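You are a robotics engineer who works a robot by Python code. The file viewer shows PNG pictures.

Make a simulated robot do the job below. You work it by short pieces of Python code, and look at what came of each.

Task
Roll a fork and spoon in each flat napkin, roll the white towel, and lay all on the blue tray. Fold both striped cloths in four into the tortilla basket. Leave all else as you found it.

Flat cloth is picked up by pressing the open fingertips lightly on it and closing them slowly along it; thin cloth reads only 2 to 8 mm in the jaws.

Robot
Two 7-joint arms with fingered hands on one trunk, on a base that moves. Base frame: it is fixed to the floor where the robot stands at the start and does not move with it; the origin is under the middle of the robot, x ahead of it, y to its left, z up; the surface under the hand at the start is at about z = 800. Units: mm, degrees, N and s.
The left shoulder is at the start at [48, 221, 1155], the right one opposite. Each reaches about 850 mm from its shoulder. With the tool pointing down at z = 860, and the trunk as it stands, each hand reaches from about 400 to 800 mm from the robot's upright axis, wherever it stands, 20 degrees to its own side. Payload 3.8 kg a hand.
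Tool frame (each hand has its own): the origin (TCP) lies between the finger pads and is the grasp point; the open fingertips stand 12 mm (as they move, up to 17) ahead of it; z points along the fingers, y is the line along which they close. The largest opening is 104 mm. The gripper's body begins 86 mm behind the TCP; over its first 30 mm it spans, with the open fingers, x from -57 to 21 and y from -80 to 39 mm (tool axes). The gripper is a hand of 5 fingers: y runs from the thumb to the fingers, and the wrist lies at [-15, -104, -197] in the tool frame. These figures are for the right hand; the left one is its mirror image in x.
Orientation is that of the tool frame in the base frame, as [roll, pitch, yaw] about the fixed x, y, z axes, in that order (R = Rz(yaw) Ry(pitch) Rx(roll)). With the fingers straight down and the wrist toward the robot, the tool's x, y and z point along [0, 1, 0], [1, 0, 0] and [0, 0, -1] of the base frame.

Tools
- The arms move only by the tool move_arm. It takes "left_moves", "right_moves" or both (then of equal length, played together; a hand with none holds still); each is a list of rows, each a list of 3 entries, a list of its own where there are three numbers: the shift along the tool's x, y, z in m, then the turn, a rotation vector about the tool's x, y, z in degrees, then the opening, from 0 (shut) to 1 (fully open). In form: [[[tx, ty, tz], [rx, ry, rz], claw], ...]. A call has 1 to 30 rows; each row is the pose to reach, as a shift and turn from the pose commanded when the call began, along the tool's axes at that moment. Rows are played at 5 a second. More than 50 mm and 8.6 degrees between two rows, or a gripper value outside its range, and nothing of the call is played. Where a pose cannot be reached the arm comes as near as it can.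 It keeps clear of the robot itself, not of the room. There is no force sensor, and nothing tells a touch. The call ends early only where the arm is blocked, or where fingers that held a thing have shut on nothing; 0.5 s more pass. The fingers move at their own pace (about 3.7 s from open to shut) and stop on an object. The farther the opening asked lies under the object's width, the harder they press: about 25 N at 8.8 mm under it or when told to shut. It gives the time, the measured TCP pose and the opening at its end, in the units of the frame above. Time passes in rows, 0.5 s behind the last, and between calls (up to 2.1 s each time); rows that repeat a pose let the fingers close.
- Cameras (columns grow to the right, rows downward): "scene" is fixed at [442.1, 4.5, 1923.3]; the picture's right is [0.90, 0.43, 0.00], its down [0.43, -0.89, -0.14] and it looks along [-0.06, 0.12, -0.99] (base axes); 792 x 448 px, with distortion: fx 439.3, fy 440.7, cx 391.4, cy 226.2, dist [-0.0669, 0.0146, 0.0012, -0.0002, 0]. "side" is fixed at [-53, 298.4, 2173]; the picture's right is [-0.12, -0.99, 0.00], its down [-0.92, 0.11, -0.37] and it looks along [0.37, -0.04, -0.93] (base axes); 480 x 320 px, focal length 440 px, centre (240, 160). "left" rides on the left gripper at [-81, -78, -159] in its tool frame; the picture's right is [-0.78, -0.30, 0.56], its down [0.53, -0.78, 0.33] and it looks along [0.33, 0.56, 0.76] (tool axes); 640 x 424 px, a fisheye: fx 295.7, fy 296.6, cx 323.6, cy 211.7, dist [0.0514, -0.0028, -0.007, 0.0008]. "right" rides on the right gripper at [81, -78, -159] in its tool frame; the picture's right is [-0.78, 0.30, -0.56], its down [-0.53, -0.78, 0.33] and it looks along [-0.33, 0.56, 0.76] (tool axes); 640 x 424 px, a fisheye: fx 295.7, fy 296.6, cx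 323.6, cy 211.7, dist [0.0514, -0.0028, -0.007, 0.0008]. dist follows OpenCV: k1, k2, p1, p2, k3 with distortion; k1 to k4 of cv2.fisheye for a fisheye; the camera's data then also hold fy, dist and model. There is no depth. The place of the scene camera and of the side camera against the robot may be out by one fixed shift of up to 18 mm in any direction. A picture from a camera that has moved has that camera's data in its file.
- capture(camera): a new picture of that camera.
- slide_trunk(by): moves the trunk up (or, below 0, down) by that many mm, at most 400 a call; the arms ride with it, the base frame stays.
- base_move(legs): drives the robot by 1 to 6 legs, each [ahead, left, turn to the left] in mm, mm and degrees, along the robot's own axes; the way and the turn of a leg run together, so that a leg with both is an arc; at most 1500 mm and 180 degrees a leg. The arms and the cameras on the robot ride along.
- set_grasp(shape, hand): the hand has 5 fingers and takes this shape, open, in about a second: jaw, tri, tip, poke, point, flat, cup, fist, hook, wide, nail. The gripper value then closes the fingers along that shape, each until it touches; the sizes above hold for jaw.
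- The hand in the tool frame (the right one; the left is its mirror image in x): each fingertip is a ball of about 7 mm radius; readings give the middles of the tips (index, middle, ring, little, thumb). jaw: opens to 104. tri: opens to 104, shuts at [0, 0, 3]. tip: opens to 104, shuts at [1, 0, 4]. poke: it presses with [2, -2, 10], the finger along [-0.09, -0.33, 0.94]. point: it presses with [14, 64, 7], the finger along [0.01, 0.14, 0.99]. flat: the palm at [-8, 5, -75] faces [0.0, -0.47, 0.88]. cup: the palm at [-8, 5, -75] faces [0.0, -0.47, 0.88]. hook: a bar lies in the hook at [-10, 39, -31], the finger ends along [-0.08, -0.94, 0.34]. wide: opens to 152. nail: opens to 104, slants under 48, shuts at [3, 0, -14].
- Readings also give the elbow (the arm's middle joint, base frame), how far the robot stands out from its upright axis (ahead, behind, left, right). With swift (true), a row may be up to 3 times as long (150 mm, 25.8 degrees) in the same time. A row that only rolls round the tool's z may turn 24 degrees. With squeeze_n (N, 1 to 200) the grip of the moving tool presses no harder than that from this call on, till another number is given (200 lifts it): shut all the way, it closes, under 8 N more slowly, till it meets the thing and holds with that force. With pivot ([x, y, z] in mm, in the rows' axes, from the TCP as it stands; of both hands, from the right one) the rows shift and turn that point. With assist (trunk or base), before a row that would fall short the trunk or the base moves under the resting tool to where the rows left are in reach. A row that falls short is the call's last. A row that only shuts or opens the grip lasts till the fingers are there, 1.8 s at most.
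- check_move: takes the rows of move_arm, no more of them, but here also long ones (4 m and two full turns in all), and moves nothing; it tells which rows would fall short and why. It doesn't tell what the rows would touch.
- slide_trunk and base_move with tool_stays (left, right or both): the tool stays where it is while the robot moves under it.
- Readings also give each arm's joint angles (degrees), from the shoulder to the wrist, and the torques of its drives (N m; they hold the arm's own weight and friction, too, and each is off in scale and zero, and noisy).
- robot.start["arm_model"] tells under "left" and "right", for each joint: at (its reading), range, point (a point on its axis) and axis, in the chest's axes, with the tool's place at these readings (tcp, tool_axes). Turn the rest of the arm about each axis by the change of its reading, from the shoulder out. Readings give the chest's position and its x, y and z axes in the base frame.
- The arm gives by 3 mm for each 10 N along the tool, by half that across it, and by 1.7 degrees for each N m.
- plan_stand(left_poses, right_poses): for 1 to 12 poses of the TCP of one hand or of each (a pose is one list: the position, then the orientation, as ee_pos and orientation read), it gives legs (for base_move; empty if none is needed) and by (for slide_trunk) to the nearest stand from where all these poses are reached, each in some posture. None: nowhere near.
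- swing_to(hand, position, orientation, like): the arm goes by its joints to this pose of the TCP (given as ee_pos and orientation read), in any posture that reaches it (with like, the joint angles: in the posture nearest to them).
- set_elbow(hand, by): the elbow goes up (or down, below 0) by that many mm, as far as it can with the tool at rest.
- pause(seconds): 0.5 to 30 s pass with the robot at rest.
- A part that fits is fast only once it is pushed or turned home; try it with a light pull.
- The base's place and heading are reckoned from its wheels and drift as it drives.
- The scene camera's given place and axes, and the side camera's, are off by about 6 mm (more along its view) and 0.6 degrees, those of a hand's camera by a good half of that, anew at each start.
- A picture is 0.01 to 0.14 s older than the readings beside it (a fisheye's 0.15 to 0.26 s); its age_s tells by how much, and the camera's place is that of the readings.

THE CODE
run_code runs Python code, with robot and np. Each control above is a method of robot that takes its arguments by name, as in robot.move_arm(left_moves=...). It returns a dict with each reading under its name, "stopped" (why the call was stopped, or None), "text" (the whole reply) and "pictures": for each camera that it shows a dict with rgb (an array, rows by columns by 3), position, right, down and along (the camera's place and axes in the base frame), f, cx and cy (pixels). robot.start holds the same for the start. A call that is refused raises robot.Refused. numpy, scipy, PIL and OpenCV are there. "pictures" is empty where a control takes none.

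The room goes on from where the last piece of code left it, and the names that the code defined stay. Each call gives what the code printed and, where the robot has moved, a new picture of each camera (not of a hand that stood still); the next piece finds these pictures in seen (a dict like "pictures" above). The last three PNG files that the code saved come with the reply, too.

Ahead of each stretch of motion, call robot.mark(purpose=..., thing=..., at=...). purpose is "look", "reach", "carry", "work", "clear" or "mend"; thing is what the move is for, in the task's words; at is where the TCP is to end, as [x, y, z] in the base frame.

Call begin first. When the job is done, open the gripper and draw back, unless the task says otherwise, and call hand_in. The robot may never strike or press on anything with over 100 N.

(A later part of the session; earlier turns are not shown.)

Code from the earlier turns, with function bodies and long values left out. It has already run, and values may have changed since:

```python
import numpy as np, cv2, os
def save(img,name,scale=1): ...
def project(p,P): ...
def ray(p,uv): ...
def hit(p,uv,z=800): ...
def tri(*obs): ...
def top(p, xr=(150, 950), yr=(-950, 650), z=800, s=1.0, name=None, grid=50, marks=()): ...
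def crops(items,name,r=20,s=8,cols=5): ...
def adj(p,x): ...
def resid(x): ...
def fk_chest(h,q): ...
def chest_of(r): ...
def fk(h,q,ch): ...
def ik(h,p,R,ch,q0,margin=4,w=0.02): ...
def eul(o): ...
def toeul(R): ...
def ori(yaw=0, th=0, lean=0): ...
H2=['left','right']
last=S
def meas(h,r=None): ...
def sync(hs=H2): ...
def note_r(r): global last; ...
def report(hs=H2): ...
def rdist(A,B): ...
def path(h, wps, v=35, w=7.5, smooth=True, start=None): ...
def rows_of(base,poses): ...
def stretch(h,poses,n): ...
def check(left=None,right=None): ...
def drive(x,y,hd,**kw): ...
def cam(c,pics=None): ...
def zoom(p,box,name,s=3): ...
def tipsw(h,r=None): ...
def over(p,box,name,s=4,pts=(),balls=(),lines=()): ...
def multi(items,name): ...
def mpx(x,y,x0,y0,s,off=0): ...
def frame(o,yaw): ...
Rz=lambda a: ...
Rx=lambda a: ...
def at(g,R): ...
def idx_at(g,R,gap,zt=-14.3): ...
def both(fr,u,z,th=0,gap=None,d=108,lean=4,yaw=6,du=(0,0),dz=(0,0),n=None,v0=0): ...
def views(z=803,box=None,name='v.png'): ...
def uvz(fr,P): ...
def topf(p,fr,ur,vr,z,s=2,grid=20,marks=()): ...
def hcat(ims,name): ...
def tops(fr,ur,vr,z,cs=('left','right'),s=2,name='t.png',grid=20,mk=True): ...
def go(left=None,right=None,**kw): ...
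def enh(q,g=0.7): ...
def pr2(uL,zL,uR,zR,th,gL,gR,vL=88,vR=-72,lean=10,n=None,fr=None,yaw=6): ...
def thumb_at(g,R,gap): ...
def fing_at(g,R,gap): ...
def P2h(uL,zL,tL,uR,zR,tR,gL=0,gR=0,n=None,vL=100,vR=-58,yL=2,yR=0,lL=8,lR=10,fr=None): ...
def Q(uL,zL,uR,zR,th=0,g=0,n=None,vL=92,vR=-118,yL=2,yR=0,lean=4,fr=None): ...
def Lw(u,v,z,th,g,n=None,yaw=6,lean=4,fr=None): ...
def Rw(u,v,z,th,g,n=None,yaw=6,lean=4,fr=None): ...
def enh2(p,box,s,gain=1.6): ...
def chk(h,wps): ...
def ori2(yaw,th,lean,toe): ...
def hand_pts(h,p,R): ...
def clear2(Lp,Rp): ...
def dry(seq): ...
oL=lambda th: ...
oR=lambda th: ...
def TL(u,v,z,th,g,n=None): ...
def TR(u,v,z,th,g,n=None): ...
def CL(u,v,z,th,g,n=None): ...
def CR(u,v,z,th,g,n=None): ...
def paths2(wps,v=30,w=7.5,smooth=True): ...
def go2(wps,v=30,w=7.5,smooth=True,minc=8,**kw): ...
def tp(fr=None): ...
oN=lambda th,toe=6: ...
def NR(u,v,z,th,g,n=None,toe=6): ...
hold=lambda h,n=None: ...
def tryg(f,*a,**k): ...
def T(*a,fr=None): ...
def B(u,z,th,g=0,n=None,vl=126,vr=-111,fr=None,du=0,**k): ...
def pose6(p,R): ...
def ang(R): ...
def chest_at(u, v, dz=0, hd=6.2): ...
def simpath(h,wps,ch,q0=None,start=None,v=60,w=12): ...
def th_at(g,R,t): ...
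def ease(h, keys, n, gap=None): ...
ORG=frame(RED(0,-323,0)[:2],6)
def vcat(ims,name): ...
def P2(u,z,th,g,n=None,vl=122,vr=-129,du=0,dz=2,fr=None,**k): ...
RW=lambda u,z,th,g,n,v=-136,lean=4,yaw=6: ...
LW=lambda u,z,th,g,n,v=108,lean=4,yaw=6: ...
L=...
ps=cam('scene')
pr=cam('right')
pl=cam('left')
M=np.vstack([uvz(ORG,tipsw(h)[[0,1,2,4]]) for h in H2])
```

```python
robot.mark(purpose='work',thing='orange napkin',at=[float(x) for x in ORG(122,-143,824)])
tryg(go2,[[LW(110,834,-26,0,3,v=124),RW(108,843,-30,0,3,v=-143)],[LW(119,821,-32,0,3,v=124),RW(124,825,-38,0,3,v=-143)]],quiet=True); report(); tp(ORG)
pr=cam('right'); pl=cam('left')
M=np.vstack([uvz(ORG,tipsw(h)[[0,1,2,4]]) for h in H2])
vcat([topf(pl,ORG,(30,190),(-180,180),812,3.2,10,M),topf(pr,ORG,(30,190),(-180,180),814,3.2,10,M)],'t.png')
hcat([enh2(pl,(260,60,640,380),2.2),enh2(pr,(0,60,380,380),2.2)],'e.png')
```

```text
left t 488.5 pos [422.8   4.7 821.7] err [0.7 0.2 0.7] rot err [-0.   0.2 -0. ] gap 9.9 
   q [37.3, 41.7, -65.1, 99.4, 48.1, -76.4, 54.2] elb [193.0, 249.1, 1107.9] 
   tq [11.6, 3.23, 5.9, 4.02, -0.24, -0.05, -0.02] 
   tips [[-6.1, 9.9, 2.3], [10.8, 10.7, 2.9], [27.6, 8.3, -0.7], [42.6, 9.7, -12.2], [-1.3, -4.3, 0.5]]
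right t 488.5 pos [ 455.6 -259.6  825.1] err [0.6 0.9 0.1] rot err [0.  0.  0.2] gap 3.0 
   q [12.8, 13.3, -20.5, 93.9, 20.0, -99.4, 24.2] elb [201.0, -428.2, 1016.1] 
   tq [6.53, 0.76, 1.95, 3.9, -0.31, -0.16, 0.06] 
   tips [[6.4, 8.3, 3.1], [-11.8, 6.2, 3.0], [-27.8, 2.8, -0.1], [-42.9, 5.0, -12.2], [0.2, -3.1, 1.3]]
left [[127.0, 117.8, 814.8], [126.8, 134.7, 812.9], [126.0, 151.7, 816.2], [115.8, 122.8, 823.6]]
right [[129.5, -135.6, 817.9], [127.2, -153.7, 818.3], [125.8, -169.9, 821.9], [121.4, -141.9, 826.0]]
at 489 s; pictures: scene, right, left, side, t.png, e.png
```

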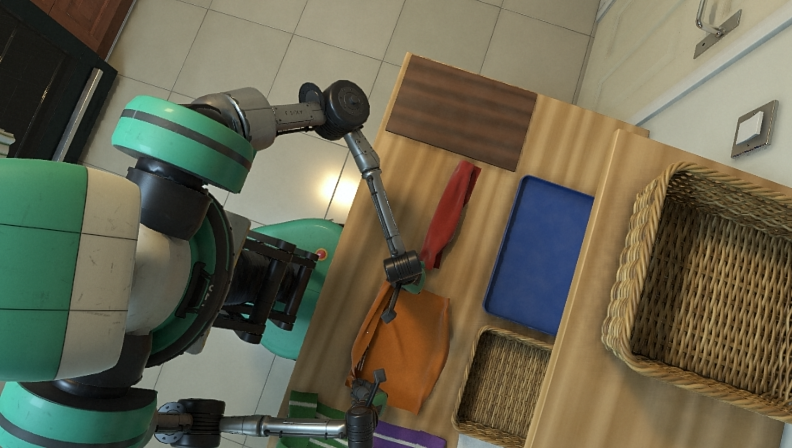

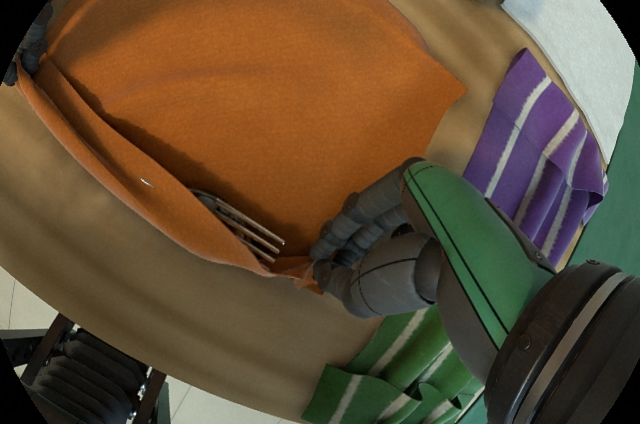

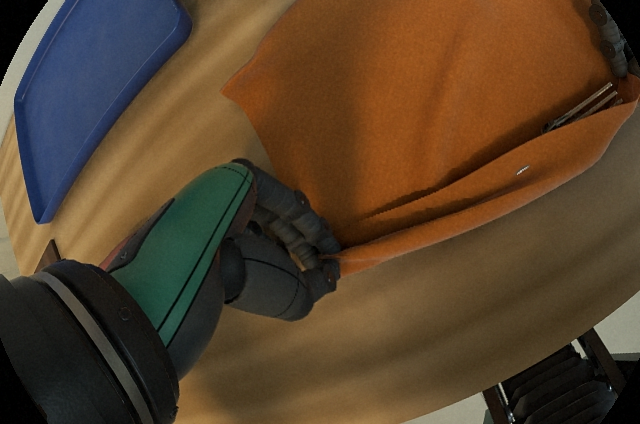

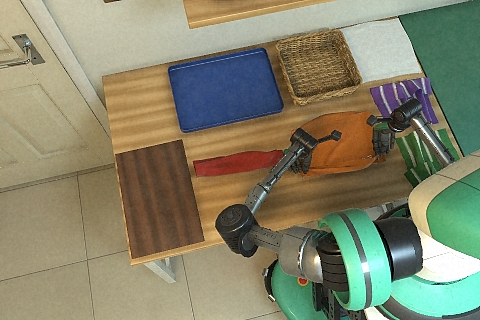

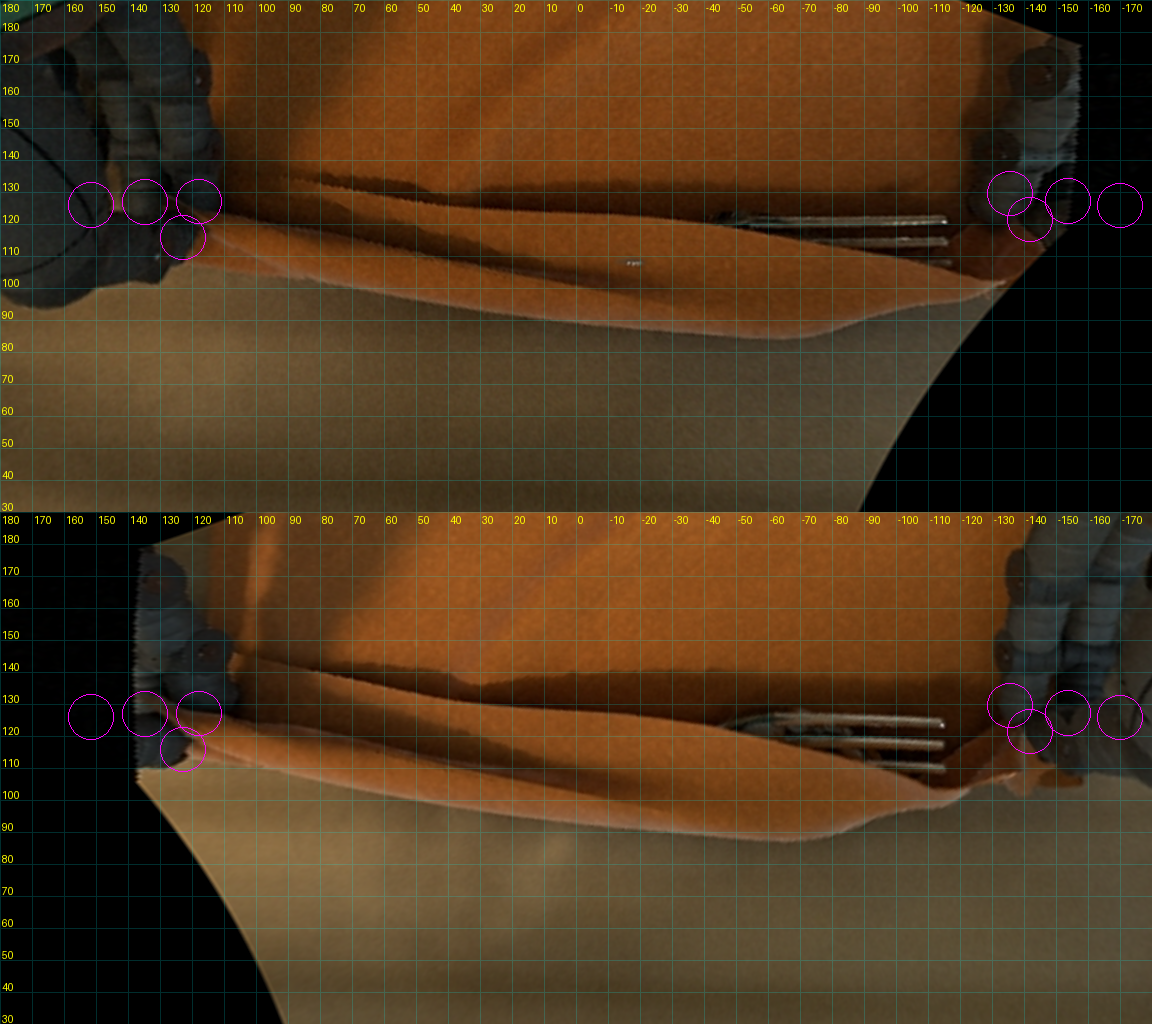

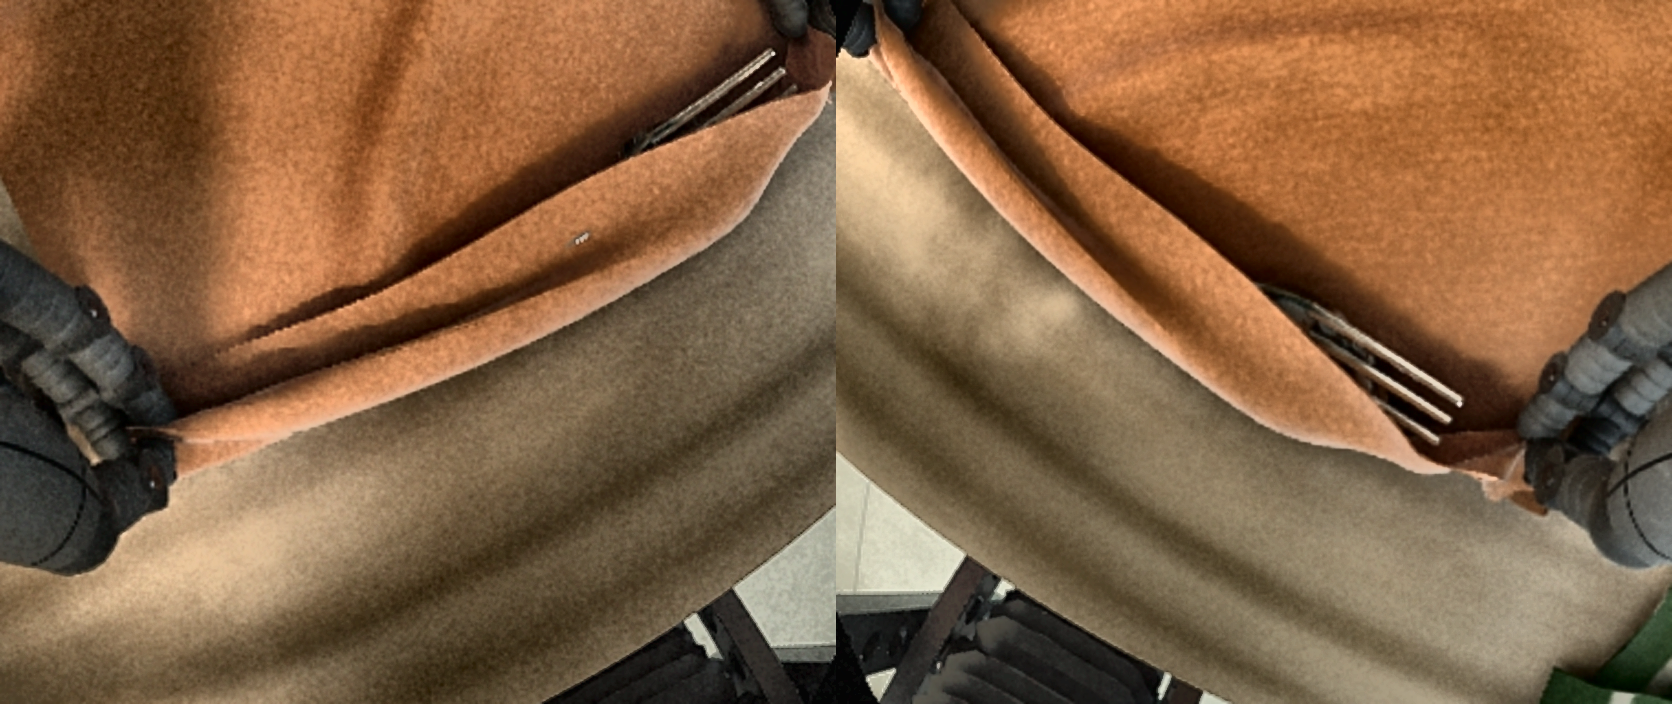

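```python
robot.mark(purpose='work',thing='orange napkin',at=[float(x) for x in ORG(112,-141,826)])
Rr=path('right',[RW(125,828,-34,14,3,v=-142),RW(116,834,-20,32,4,v=-141),RW(108,828,-6,46,4,v=-140)])
tryg(go,None,Rr,quiet=True); report(['right']); tp(ORG)
pr=cam('right'); pl=cam('left'); PRb=pr
M=np.vstack([uvz(ORG,tipsw(h)[[0,1,2,4]]) for h in H2])
vcat([topf(pl,ORG,(30,190),(-180,180),812,3.2,10,M),topf(pr,ORG,(30,190),(-180,180),814,3.2,10,M)],'t.png')
hcat([enh2(pl,(440,20,640,220),3.5),enh2(pr,(160,160,400,380),3.5)],'e.png')
```

```text
right t 491.2 pos [ 438.4 -258.7  828.5] err [-0.4  0.5  0.5] rot err [-0.1  0.2  0.1] gap 45.2 
   q [-11.5, 21.4, -21.9, 119.0, 1.9, -69.7, 32.0] elb [86.9, -479.0, 1017.0] 
   tq [2.56, 1.47, 1.89, 4.03, -0.37, 0.17, 0.01] 
   tips [[6.5, 29.2, 4.1], [-11.4, 30.1, 3.4], [-28.2, 30.3, -0.3], [-43.0, 31.5, -12.0], [-0.3, -30.9, 2.7]]
left [[126.2, 117.8, 814.7], [125.9, 134.7, 812.7], [125.2, 151.7, 816.1], [114.9, 122.8, 823.4]]
right [[136.3, -132.7, 821.7], [137.1, -150.6, 821.1], [137.7, -167.6, 823.6], [76.6, -139.7, 829.1]]
at 491 s; pictures: scene, right, side, t.png, e.png
```

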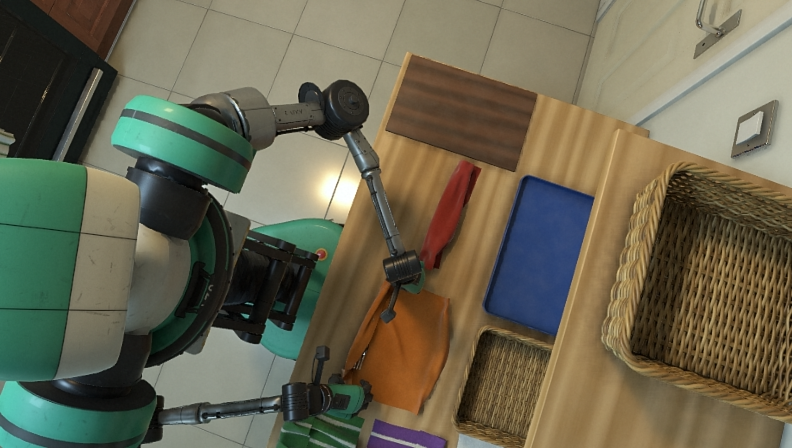

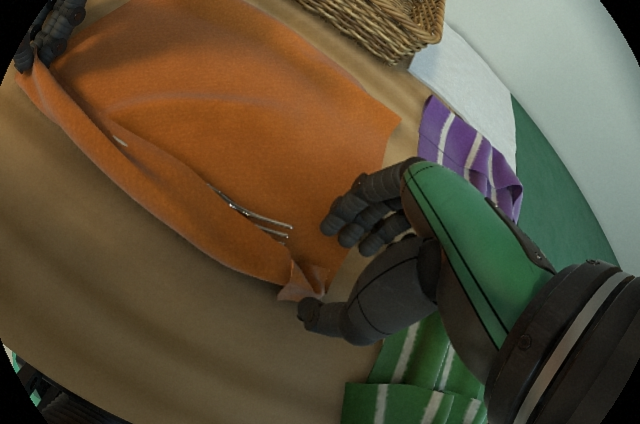

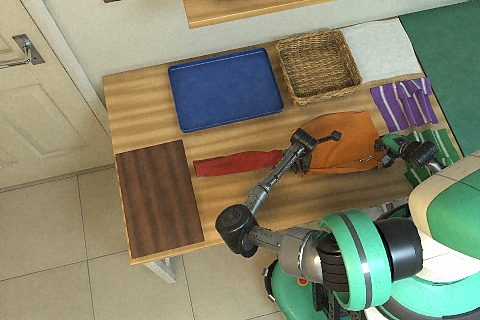

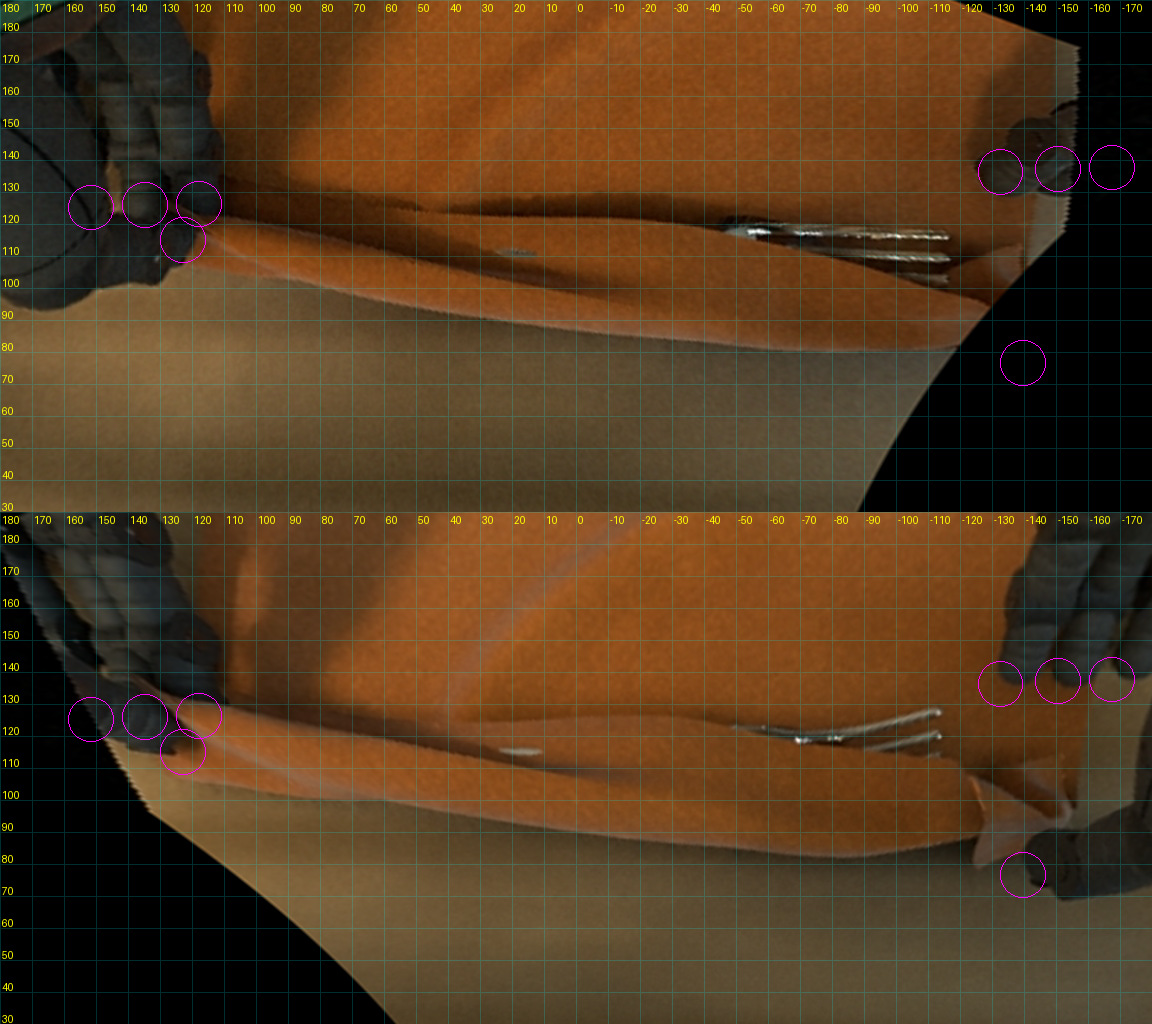

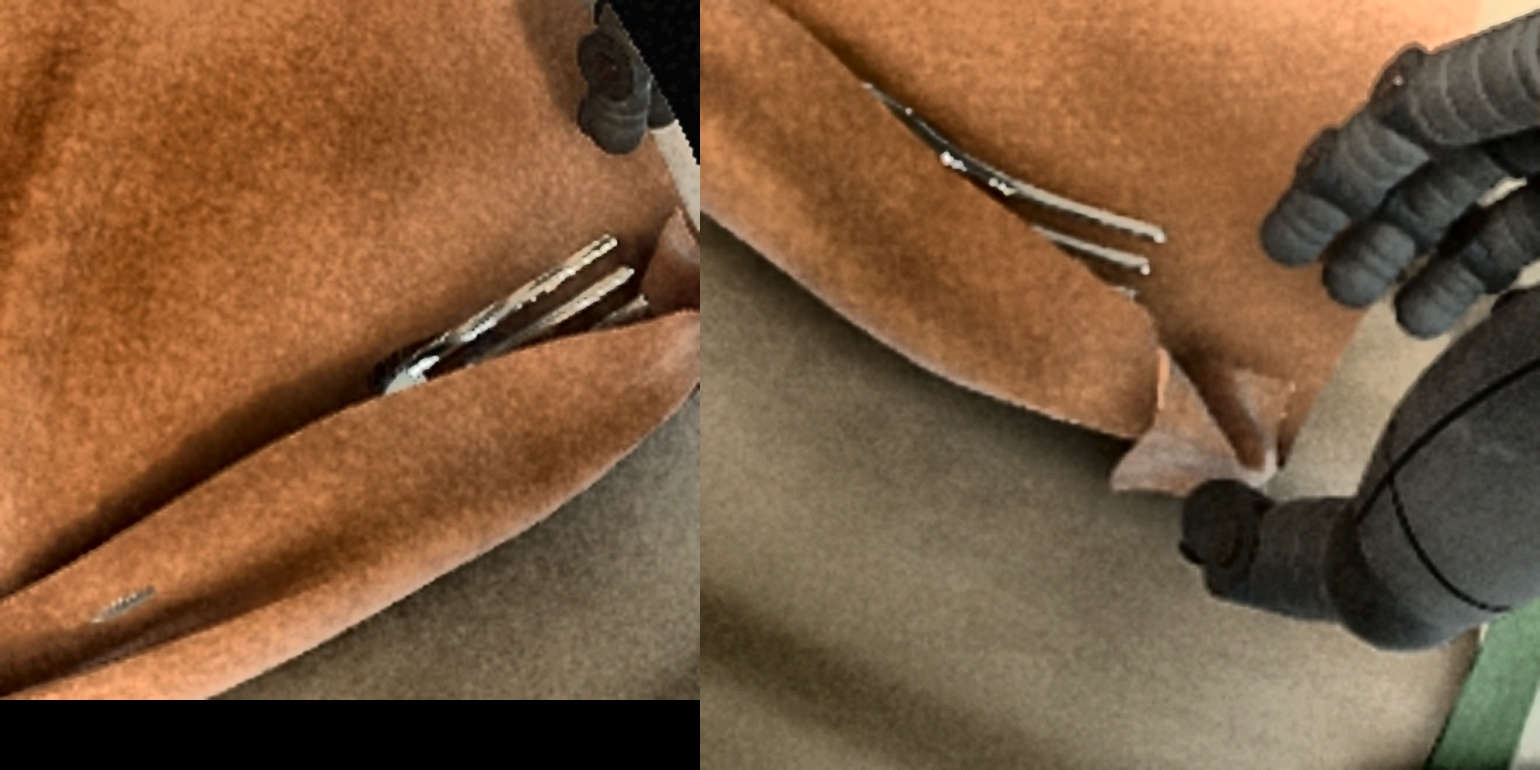

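```python
robot.mark(purpose='work',thing='orange napkin',at=[float(x) for x in ORG(172,-131,820)])
def TH(u,v,z,th,g,n,h='right'):
    R=ori(6,th,-4 if h=='right' else 4); return (thumb_at(ORG(u,v,z),R,g),R,g,n)
Rr=path('right',[TH(64,-132,816,3,45,3),TH(92,-130,819,4,42,3),TH(120,-130,819,4,38,3),TH(144,-130,815,4,34,3),TH(165,-130,835,3,34,2)])
L=path('left',[LW(119,822,-32,10,3,v=124),LW(120,824,-30,20,3,v=124),LW(136,832,-20,22,3,v=122),LW(160,842,-8,28,3,v=120),LW(185,850,-2,34,2,v=118)])
tryg(go,L,Rr,quiet=True)
robot.mark(purpose='reach',thing='orange napkin',at=[float(x) for x in ORG(230,112,856)])
tryg(go2,[[LW(228,856,0,42,3,v=112),RW(228,858,0,42,3,v=-134)]],quiet=True); report(); tp(ORG)
ps=cam('scene'); pr=cam('right'); pl=cam('left'); pd=cam('side')
M=np.vstack([uvz(ORG,tipsw(h)[[0,1,2,4]]) for h in H2])
hcat([topf(pl,ORG,(60,350),(-180,180),803,2.2,20,M),topf(pr,ORG,(60,350),(-180,180),805,2.2,20,M)],'t.png')
hcat([topf(ps,ORG,(40,200),(-180,180),815,2.2,20),topf(pd,ORG,(40,200),(-180,180),815,2.2,20)],'t2.png')
```

```text
left t 495.7 pos [532.    4.5 856.3] err [0.2 0.5 0.3] rot err [-0.1  0.3 -0.2] gap 42.2 
   q [38.1, 41.9, -66.4, 102.5, 18.9, -60.9, 65.7] elb [195.1, 250.2, 1110.0] 
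   tq [11.61, 3.09, 6.38, 3.99, -0.67, 0.27, 0.03] 
   tips [[-6.3, 29.0, 4.0], [11.3, 27.3, 4.5], [27.3, 29.0, 0.8], [43.2, 31.6, -12.2], [0.4, -28.7, 3.7]]
right t 495.7 pos [ 557.5 -240.   858.2] err [-0.   0.7  0.2] rot err [0.1 0.  0.1] gap 41.8 
   q [7.3, 16.4, -22.6, 103.6, 4.6, -67.3, 28.5] elb [175.2, -445.0, 1013.0] 
   tq [5.86, 0.58, 2.64, 4.46, -0.49, 0.33, 0.04] 
   tips [[6.6, 27.7, 4.2], [-11.3, 28.2, 4.8], [-27.6, 29.4, -0.3], [-43.1, 31.3, -11.6], [-0.1, -29.9, 3.1]]
left [[257.2, 105.8, 852.6], [255.6, 123.3, 850.9], [257.3, 139.5, 853.4], [199.5, 112.7, 852.7]]
right [[255.7, -126.4, 854.5], [256.3, -144.2, 852.6], [257.5, -160.8, 856.5], [198.1, -133.3, 855.1]]
at 496 s; pictures: scene, right, left, side, t.png, t2.png
```

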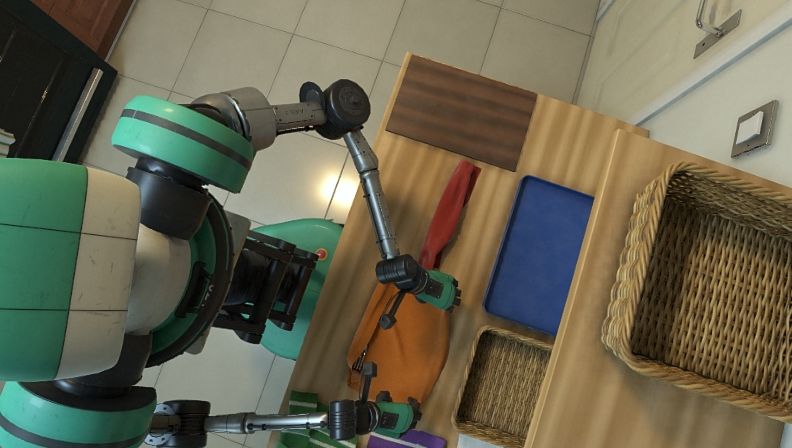

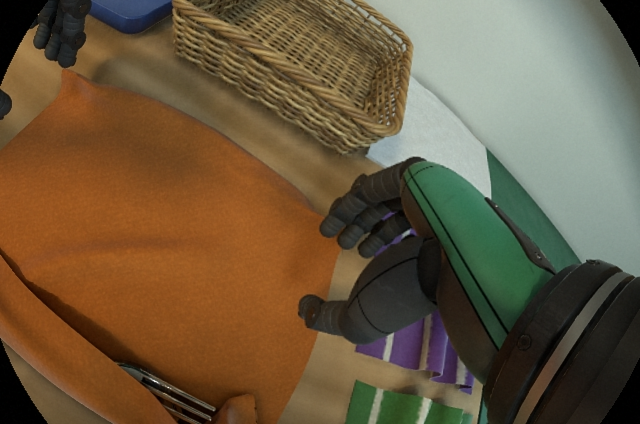

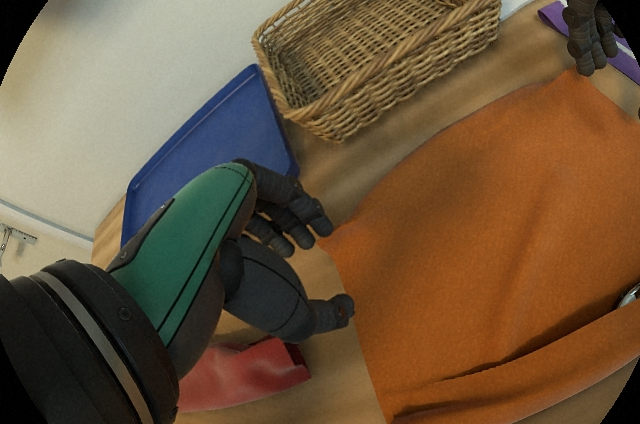

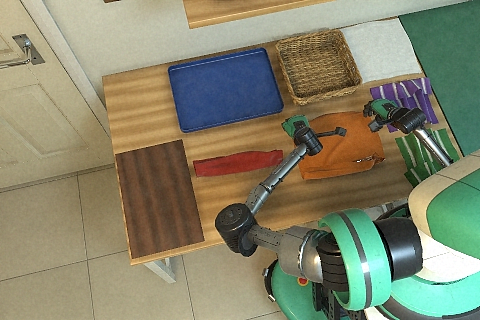

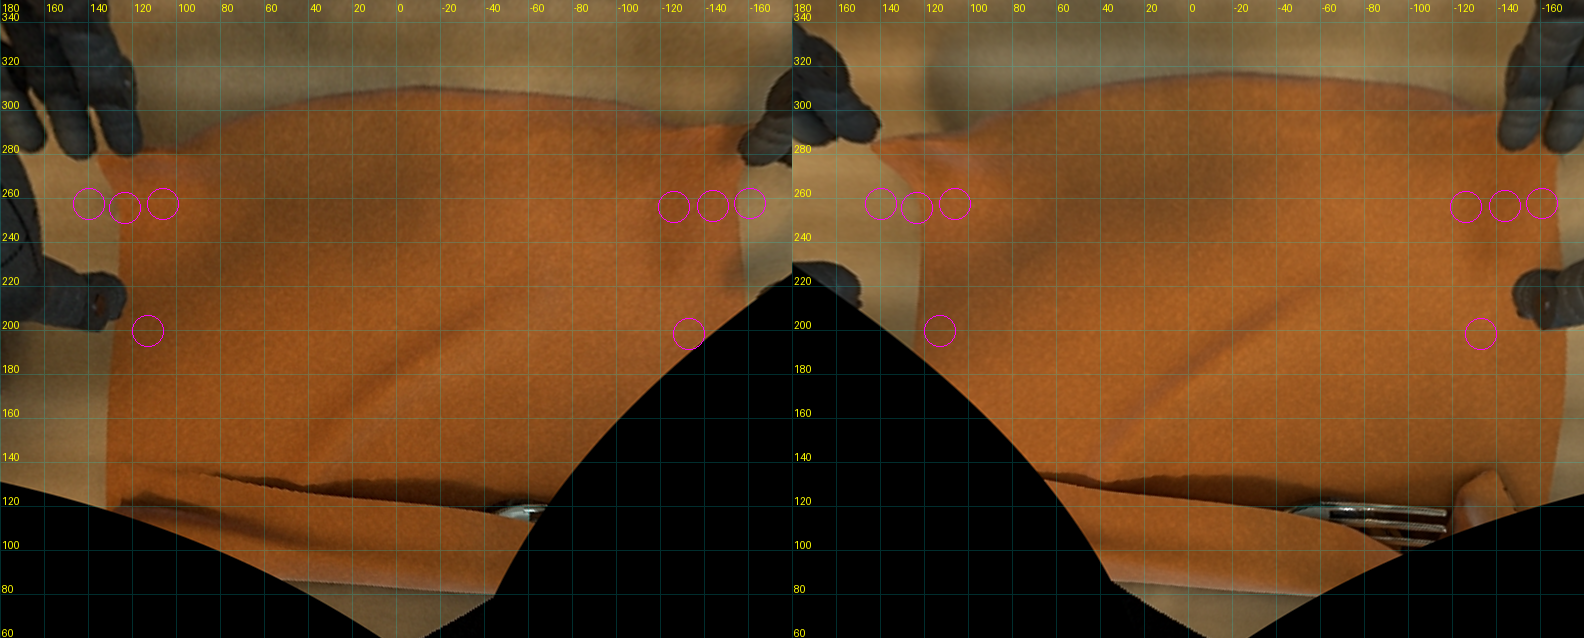

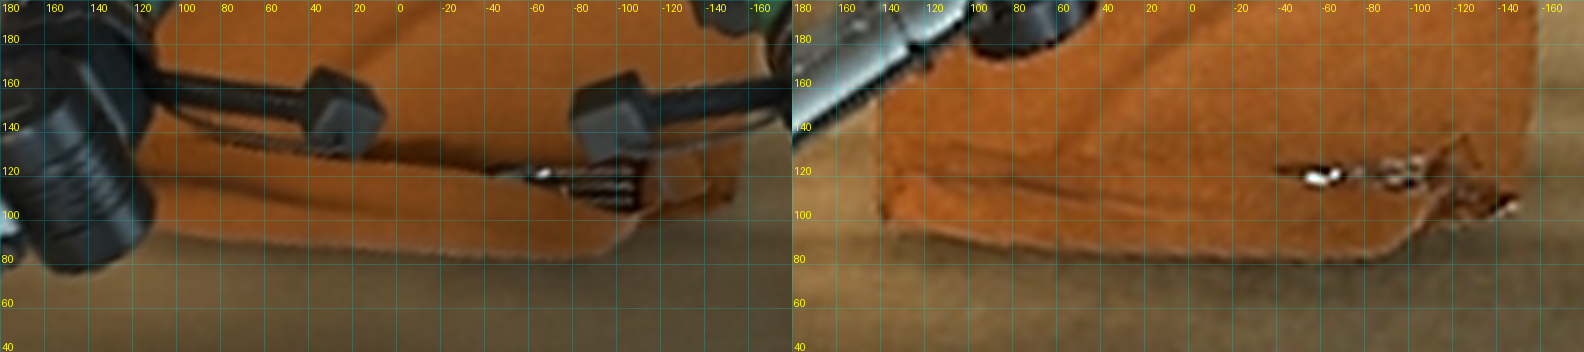

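```python
robot.mark(purpose='reach',thing='orange napkin',at=[float(x) for x in ORG(271,108,810.5)])
tryg(go2,[[LW(268,836,0,42,3,v=108,lean=3),RW(281,838,0,42,3,v=-139,lean=3)],[LW(271,810.6,0,42,3,v=108,lean=3),RW(285,812.6,0,42,3,v=-139,lean=3)]],squeeze_n=4,quiet=True)
tryg(go2,[[LW(270,810.6,3,0,12,v=108,lean=3),RW(284,812.6,3,0,12,v=-139,lean=3)],[LW(270,810.6,3,0,3,v=108,lean=3),RW(284,812.6,3,0,3,v=-139,lean=3)]],squeeze_n=4,quiet=True,smooth=False); report()
robot.mark(purpose='work',thing='orange napkin',at=[float(x) for x in ORG(272,108,832)])
tryg(go2,[[LW(270,813.6,3,0,2,v=108,lean=3),RW(284,815.6,3,0,2,v=-139,lean=3)],[LW(272,832,4,0,3,v=109),RW(286,834,4,0,3,v=-140)]],squeeze_n=8,quiet=True); report()
```

```text
left t 500.7 pos [573.2   4.7 810.4] err [-0.8  0.3 -0.2] rot err [ 0.1  0.1 -0.2] gap 10.3 
   q [37.7, 33.8, -66.9, 87.1, 12.7, -52.5, 64.8] elb [209.9, 215.9, 1091.3] 
   tq [13.14, 1.73, 5.85, 3.93, -0.58, 0.26, -0.03] 
   tips [[-6.2, 10.6, 3.0], [11.5, 9.7, 3.3], [28.3, 6.5, 0.7], [42.7, 7.9, -12.1], [-0.2, -8.2, 0.6]]
right t 500.7 pos [ 613.8 -239.2  813.8] err [0.1 0.6 1.2] rot err [-0.1  0.3  0.1] gap 0.0 
   q [14.8, 12.8, -23.7, 85.3, 2.6, -55.2, 27.1] elb [209.2, -423.1, 1018.2] 
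   tq [6.56, 0.19, 1.72, 3.2, -0.41, 0.03, -0.01] 
   tips [[5.3, 3.2, 4.0], [-12.5, 1.2, 4.6], [-27.6, -0.4, 0.6], [-43.3, 1.6, -12.7], [0.2, -11.0, 3.8]]
left t 502.2 pos [575.6   6.4 831.5] err [-0.3  0.8 -0.5] rot err [ 0.  -0.2 -0.2] gap 8.0 
   q [38.9, 36.3, -67.0, 91.0, 13.5, -53.2, 65.9] elb [209.0, 227.0, 1099.0] 
   tq [13.41, 2.15, 6.16, 4.15, -0.62, 0.23, 0.01] 
   tips [[-5.8, 9.4, 2.6], [10.9, 7.7, 3.0], [27.8, 5.4, 0.8], [43.1, 7.4, -12.0], [-1.0, -4.3, 0.8]]
right t 502.2 pos [ 615.5 -239.8  833.3] err [-0.3  0.8 -0.7] rot err [0.1 0.2 0. ] gap 0.0 
   q [14.2, 13.7, -22.7, 88.9, 4.1, -56.6, 26.7] elb [207.1, -428.0, 1017.9] 
   tq [8.3, 0.54, 2.56, 4.4, -0.38, 0.26, 0.0] 
   tips [[6.3, 4.3, 4.7], [-12.5, 1.2, 4.6], [-27.6, -0.4, 0.6], [-43.3, 1.6, -12.7], [0.4, -9.2, 4.0]]
at 502 s; pictures: scene, right, left, side
```

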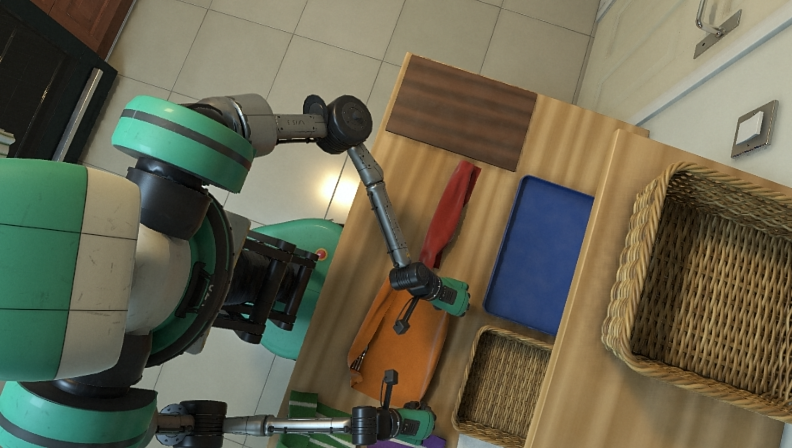

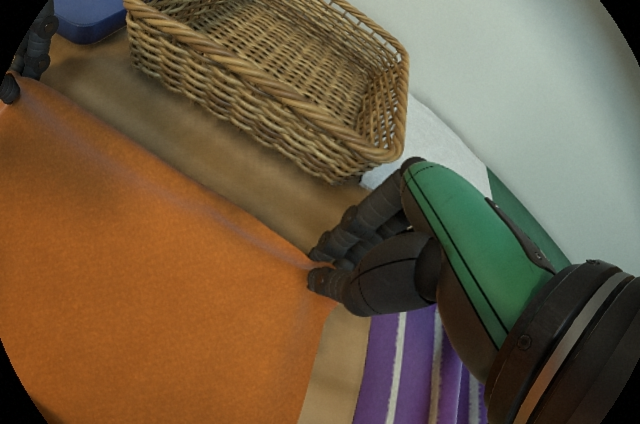

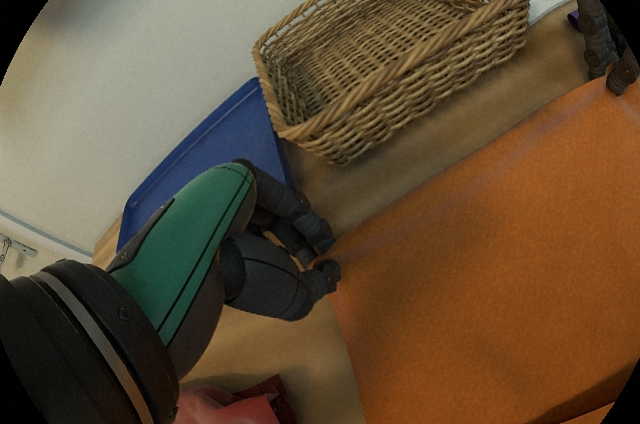

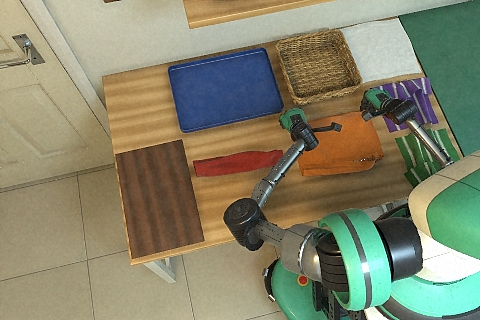

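```python
pr=cam('right'); pl=cam('left'); ps=cam('scene')
hcat([enh2(pr,(230,190,400,340),4.5),enh2(pl,(530,10,640,160),4.5)],'e.png')
print(T((pl,(600,78)),(pr,(300,255)),fr=ORG))
```

```text
(array([ 286.1, -124.1,  828.8]), array([2.2, 2.2]))
at 502 s; pictures: e.png
```

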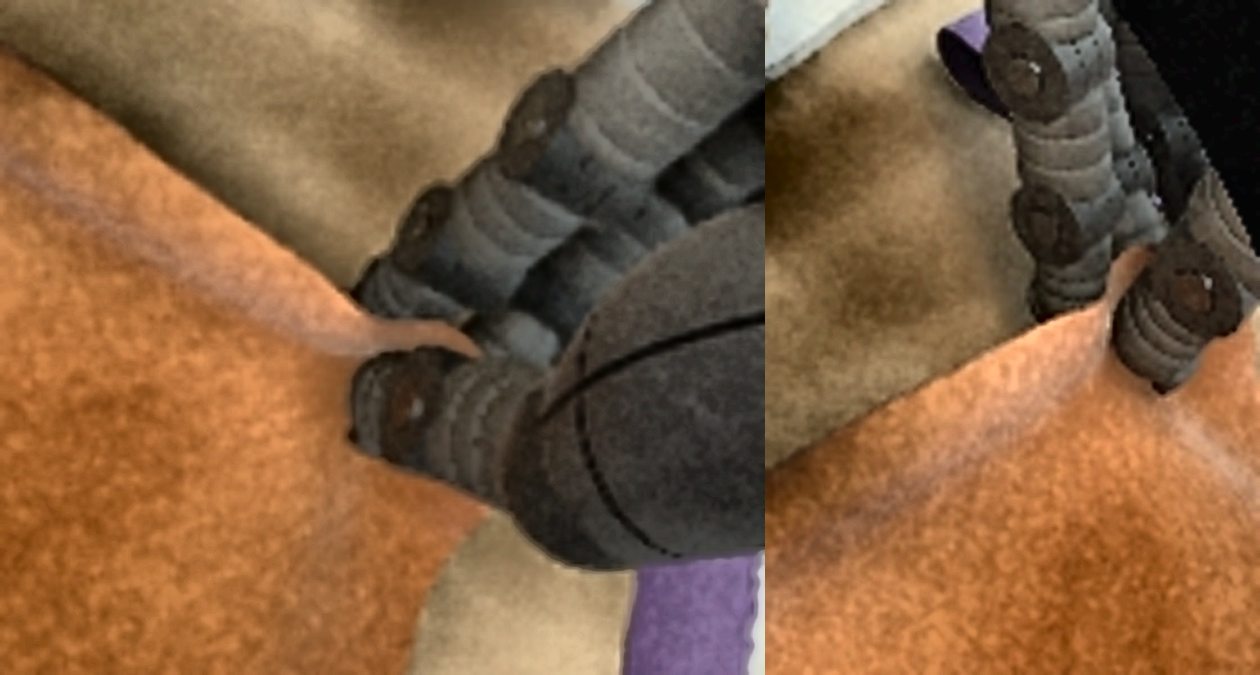

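```python
robot.mark(purpose='work',thing='orange napkin',at=[float(x) for x in ORG(240,107,895)])
tryg(go2,[[LW(268,856,6,0,3,v=108),RW(308,866,6,0,3,v=-137)],[LW(243,892,8,0,3,v=108),RW(288,916,8,0,3,v=-136)]],quiet=True); report()
ps=cam('scene'); pr=cam('right'); pl=cam('left'); pd=cam('side')
hcat([topf(ps,ORG,(40,320),(-180,180),812,2.2,20),topf(pd,ORG,(40,320),(-180,180),812,2.2,20)],'t2.png')
```

```text
left t 504.1 pos [547.2   2.2 892. ] err [0.1 0.6 0. ] rot err [ 0.1  0.1 -0.1] gap 8.0 
   q [37.0, 43.0, -64.4, 107.4, 10.6, -61.5, 69.0] elb [189.0, 254.0, 1110.0] 
   tq [11.56, 3.3, 6.58, 4.43, -0.78, 0.21, 0.02] 
   tips [[-5.8, 9.4, 2.6], [10.9, 7.7, 3.0], [27.8, 5.4, 0.8], [43.1, 7.4, -12.0], [-1.0, -4.3, 0.8]]
right t 504.1 pos [ 617.  -235.6  915.2] err [-0.4  0.8 -0.8] rot err [ 0.2  0.  -0.1] gap 0.0 
   q [15.0, 15.8, -22.1, 101.6, 4.2, -65.3, 27.9] elb [210.8, -437.9, 1020.8] 
   tq [8.27, -0.11, 3.09, 4.23, -0.4, 0.3, -0.04] 
   tips [[6.3, 4.3, 4.7], [-12.5, 1.2, 4.6], [-27.6, -0.4, 0.6], [-43.3, 1.6, -12.7], [0.4, -9.2, 4.0]]
at 504 s; pictures: scene, right, left, side, t2.png
```

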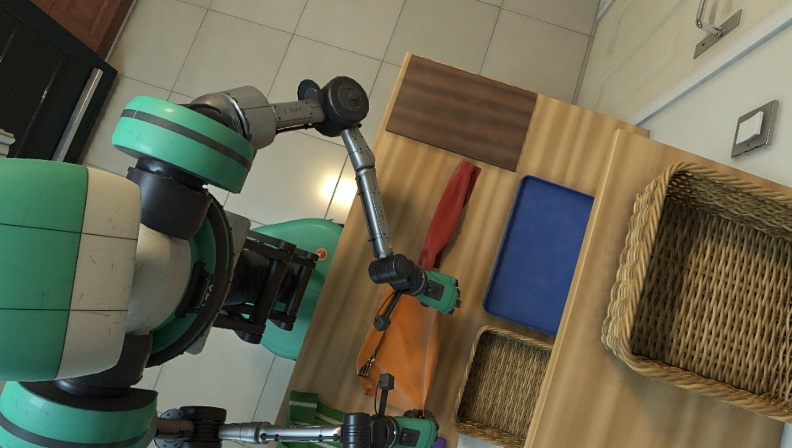

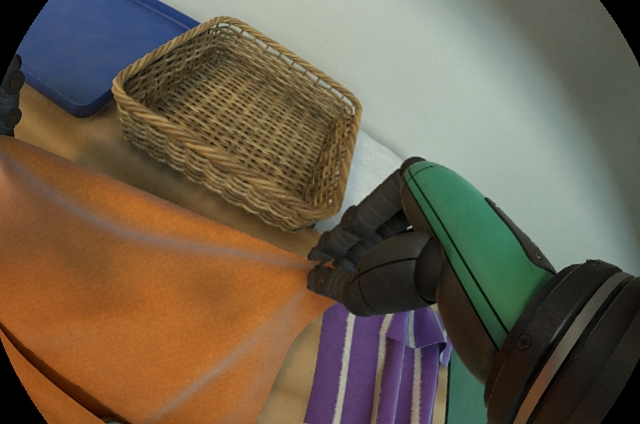

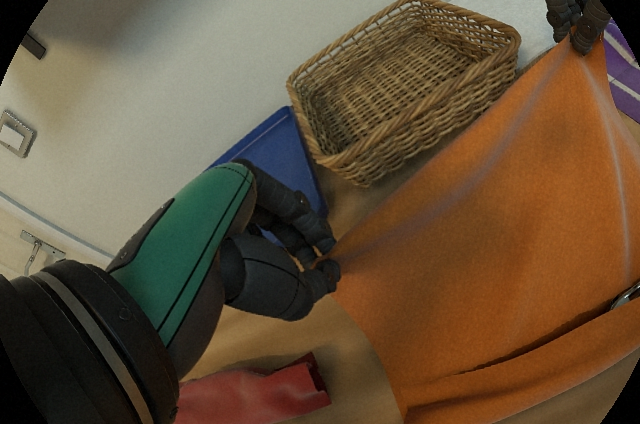

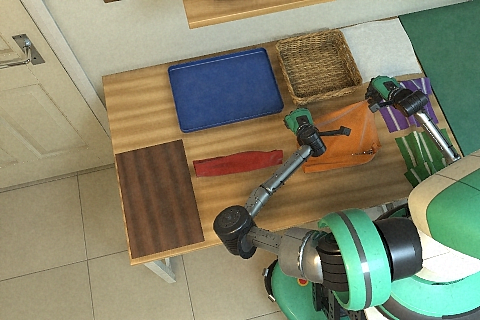

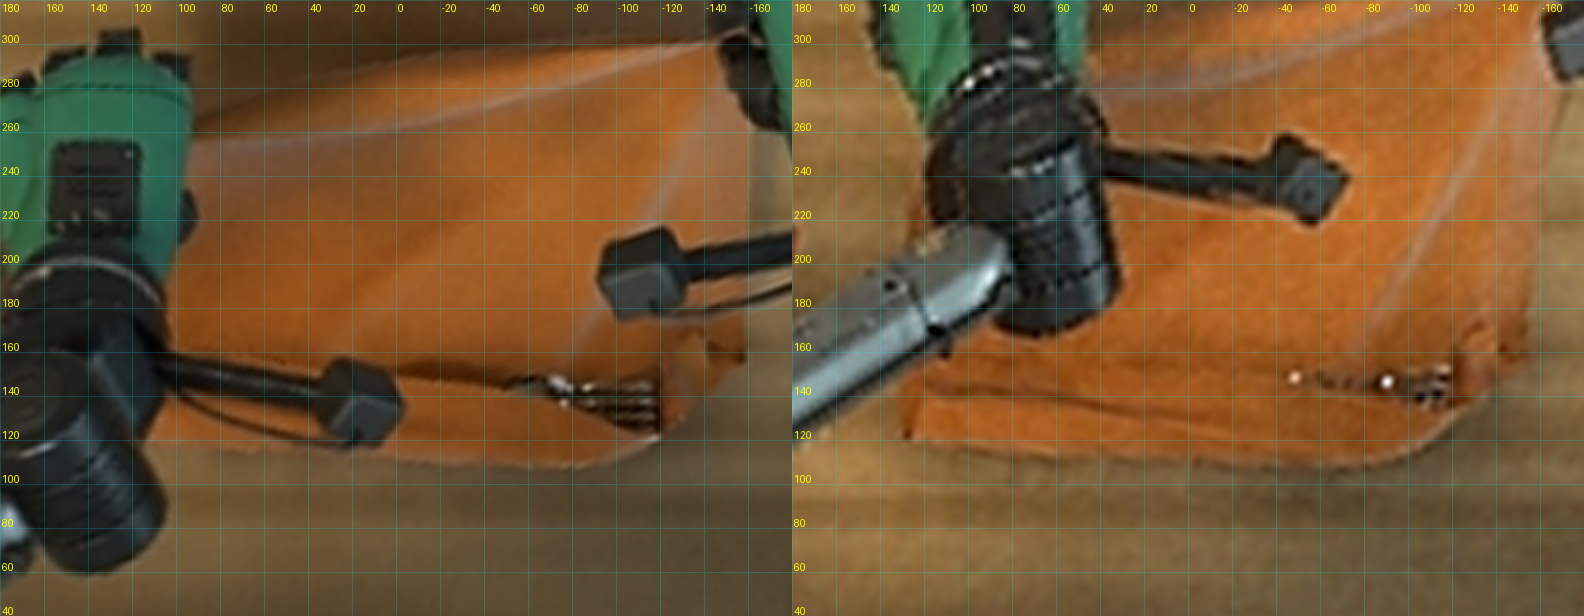

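```python
def arc(c,r,a): a=np.radians(a); return c[0]+r*np.cos(a),c[1]+r*np.sin(a)
robot.mark(purpose='work',thing='orange napkin',at=[float(x) for x in ORG(140,108,932)])
seq=[]
for a,n in ((58,3),(78,3),(98,3)):
    ul,zl=arc((152,803),129,a+3); ur,zr=arc((148,808),175,a-3)
    seq.append([LW(ul,zl,8,0,n,v=107),RW(ur,zr,8,0,n,v=-136)])
tryg(go2,seq,quiet=True); report(); tp(ORG)
pr=cam('right'); pl=cam('left')
hcat([enh2(pl,(260,60,640,380),2.2),enh2(pr,(0,60,380,380),2.2)],'e.png')
```

```text
left t 506.5 pos [432.  -10.9 929.9] err [-0.3  0.6  0.3] rot err [0.1 0.1 0. ] gap 8.0 
   q [28.4, 54.3, -65.5, 133.1, 3.2, -73.7, 77.5] elb [138.0, 291.1, 1126.2] 
   tq [8.79, 3.36, 5.38, 4.03, -0.73, 0.13, -0.06] 
   tips [[-5.8, 9.4, 2.6], [10.9, 7.7, 3.0], [27.8, 5.4, 0.8], [43.1, 7.4, -12.0], [-1.0, -4.3, 0.8]]
right t 506.5 pos [ 463.6 -251.9  982. ] err [ 0.6  0.7 -0.3] rot err [0.2 0.  0.2] gap 0.0 
   q [-7.2, 23.1, -20.2, 139.2, -0.5, -80.6, 32.7] elb [109.1, -486.0, 1018.1] 
   tq [3.18, 0.93, 2.3, 3.61, -0.46, 0.24, -0.04] 
   tips [[6.3, 4.3, 4.7], [-12.5, 1.2, 4.6], [-27.6, -0.4, 0.6], [-43.3, 1.6, -12.7], [0.4, -9.2, 4.0]]
left [[136.8, 101.7, 929.0], [135.3, 118.3, 927.3], [132.9, 135.3, 928.0], [123.0, 106.6, 928.6]]
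right [[138.2, -128.7, 978.4], [135.4, -147.5, 976.7], [133.5, -162.8, 979.3], [124.9, -134.7, 976.8]]
at 507 s; pictures: scene, right, left, side, e.png
```

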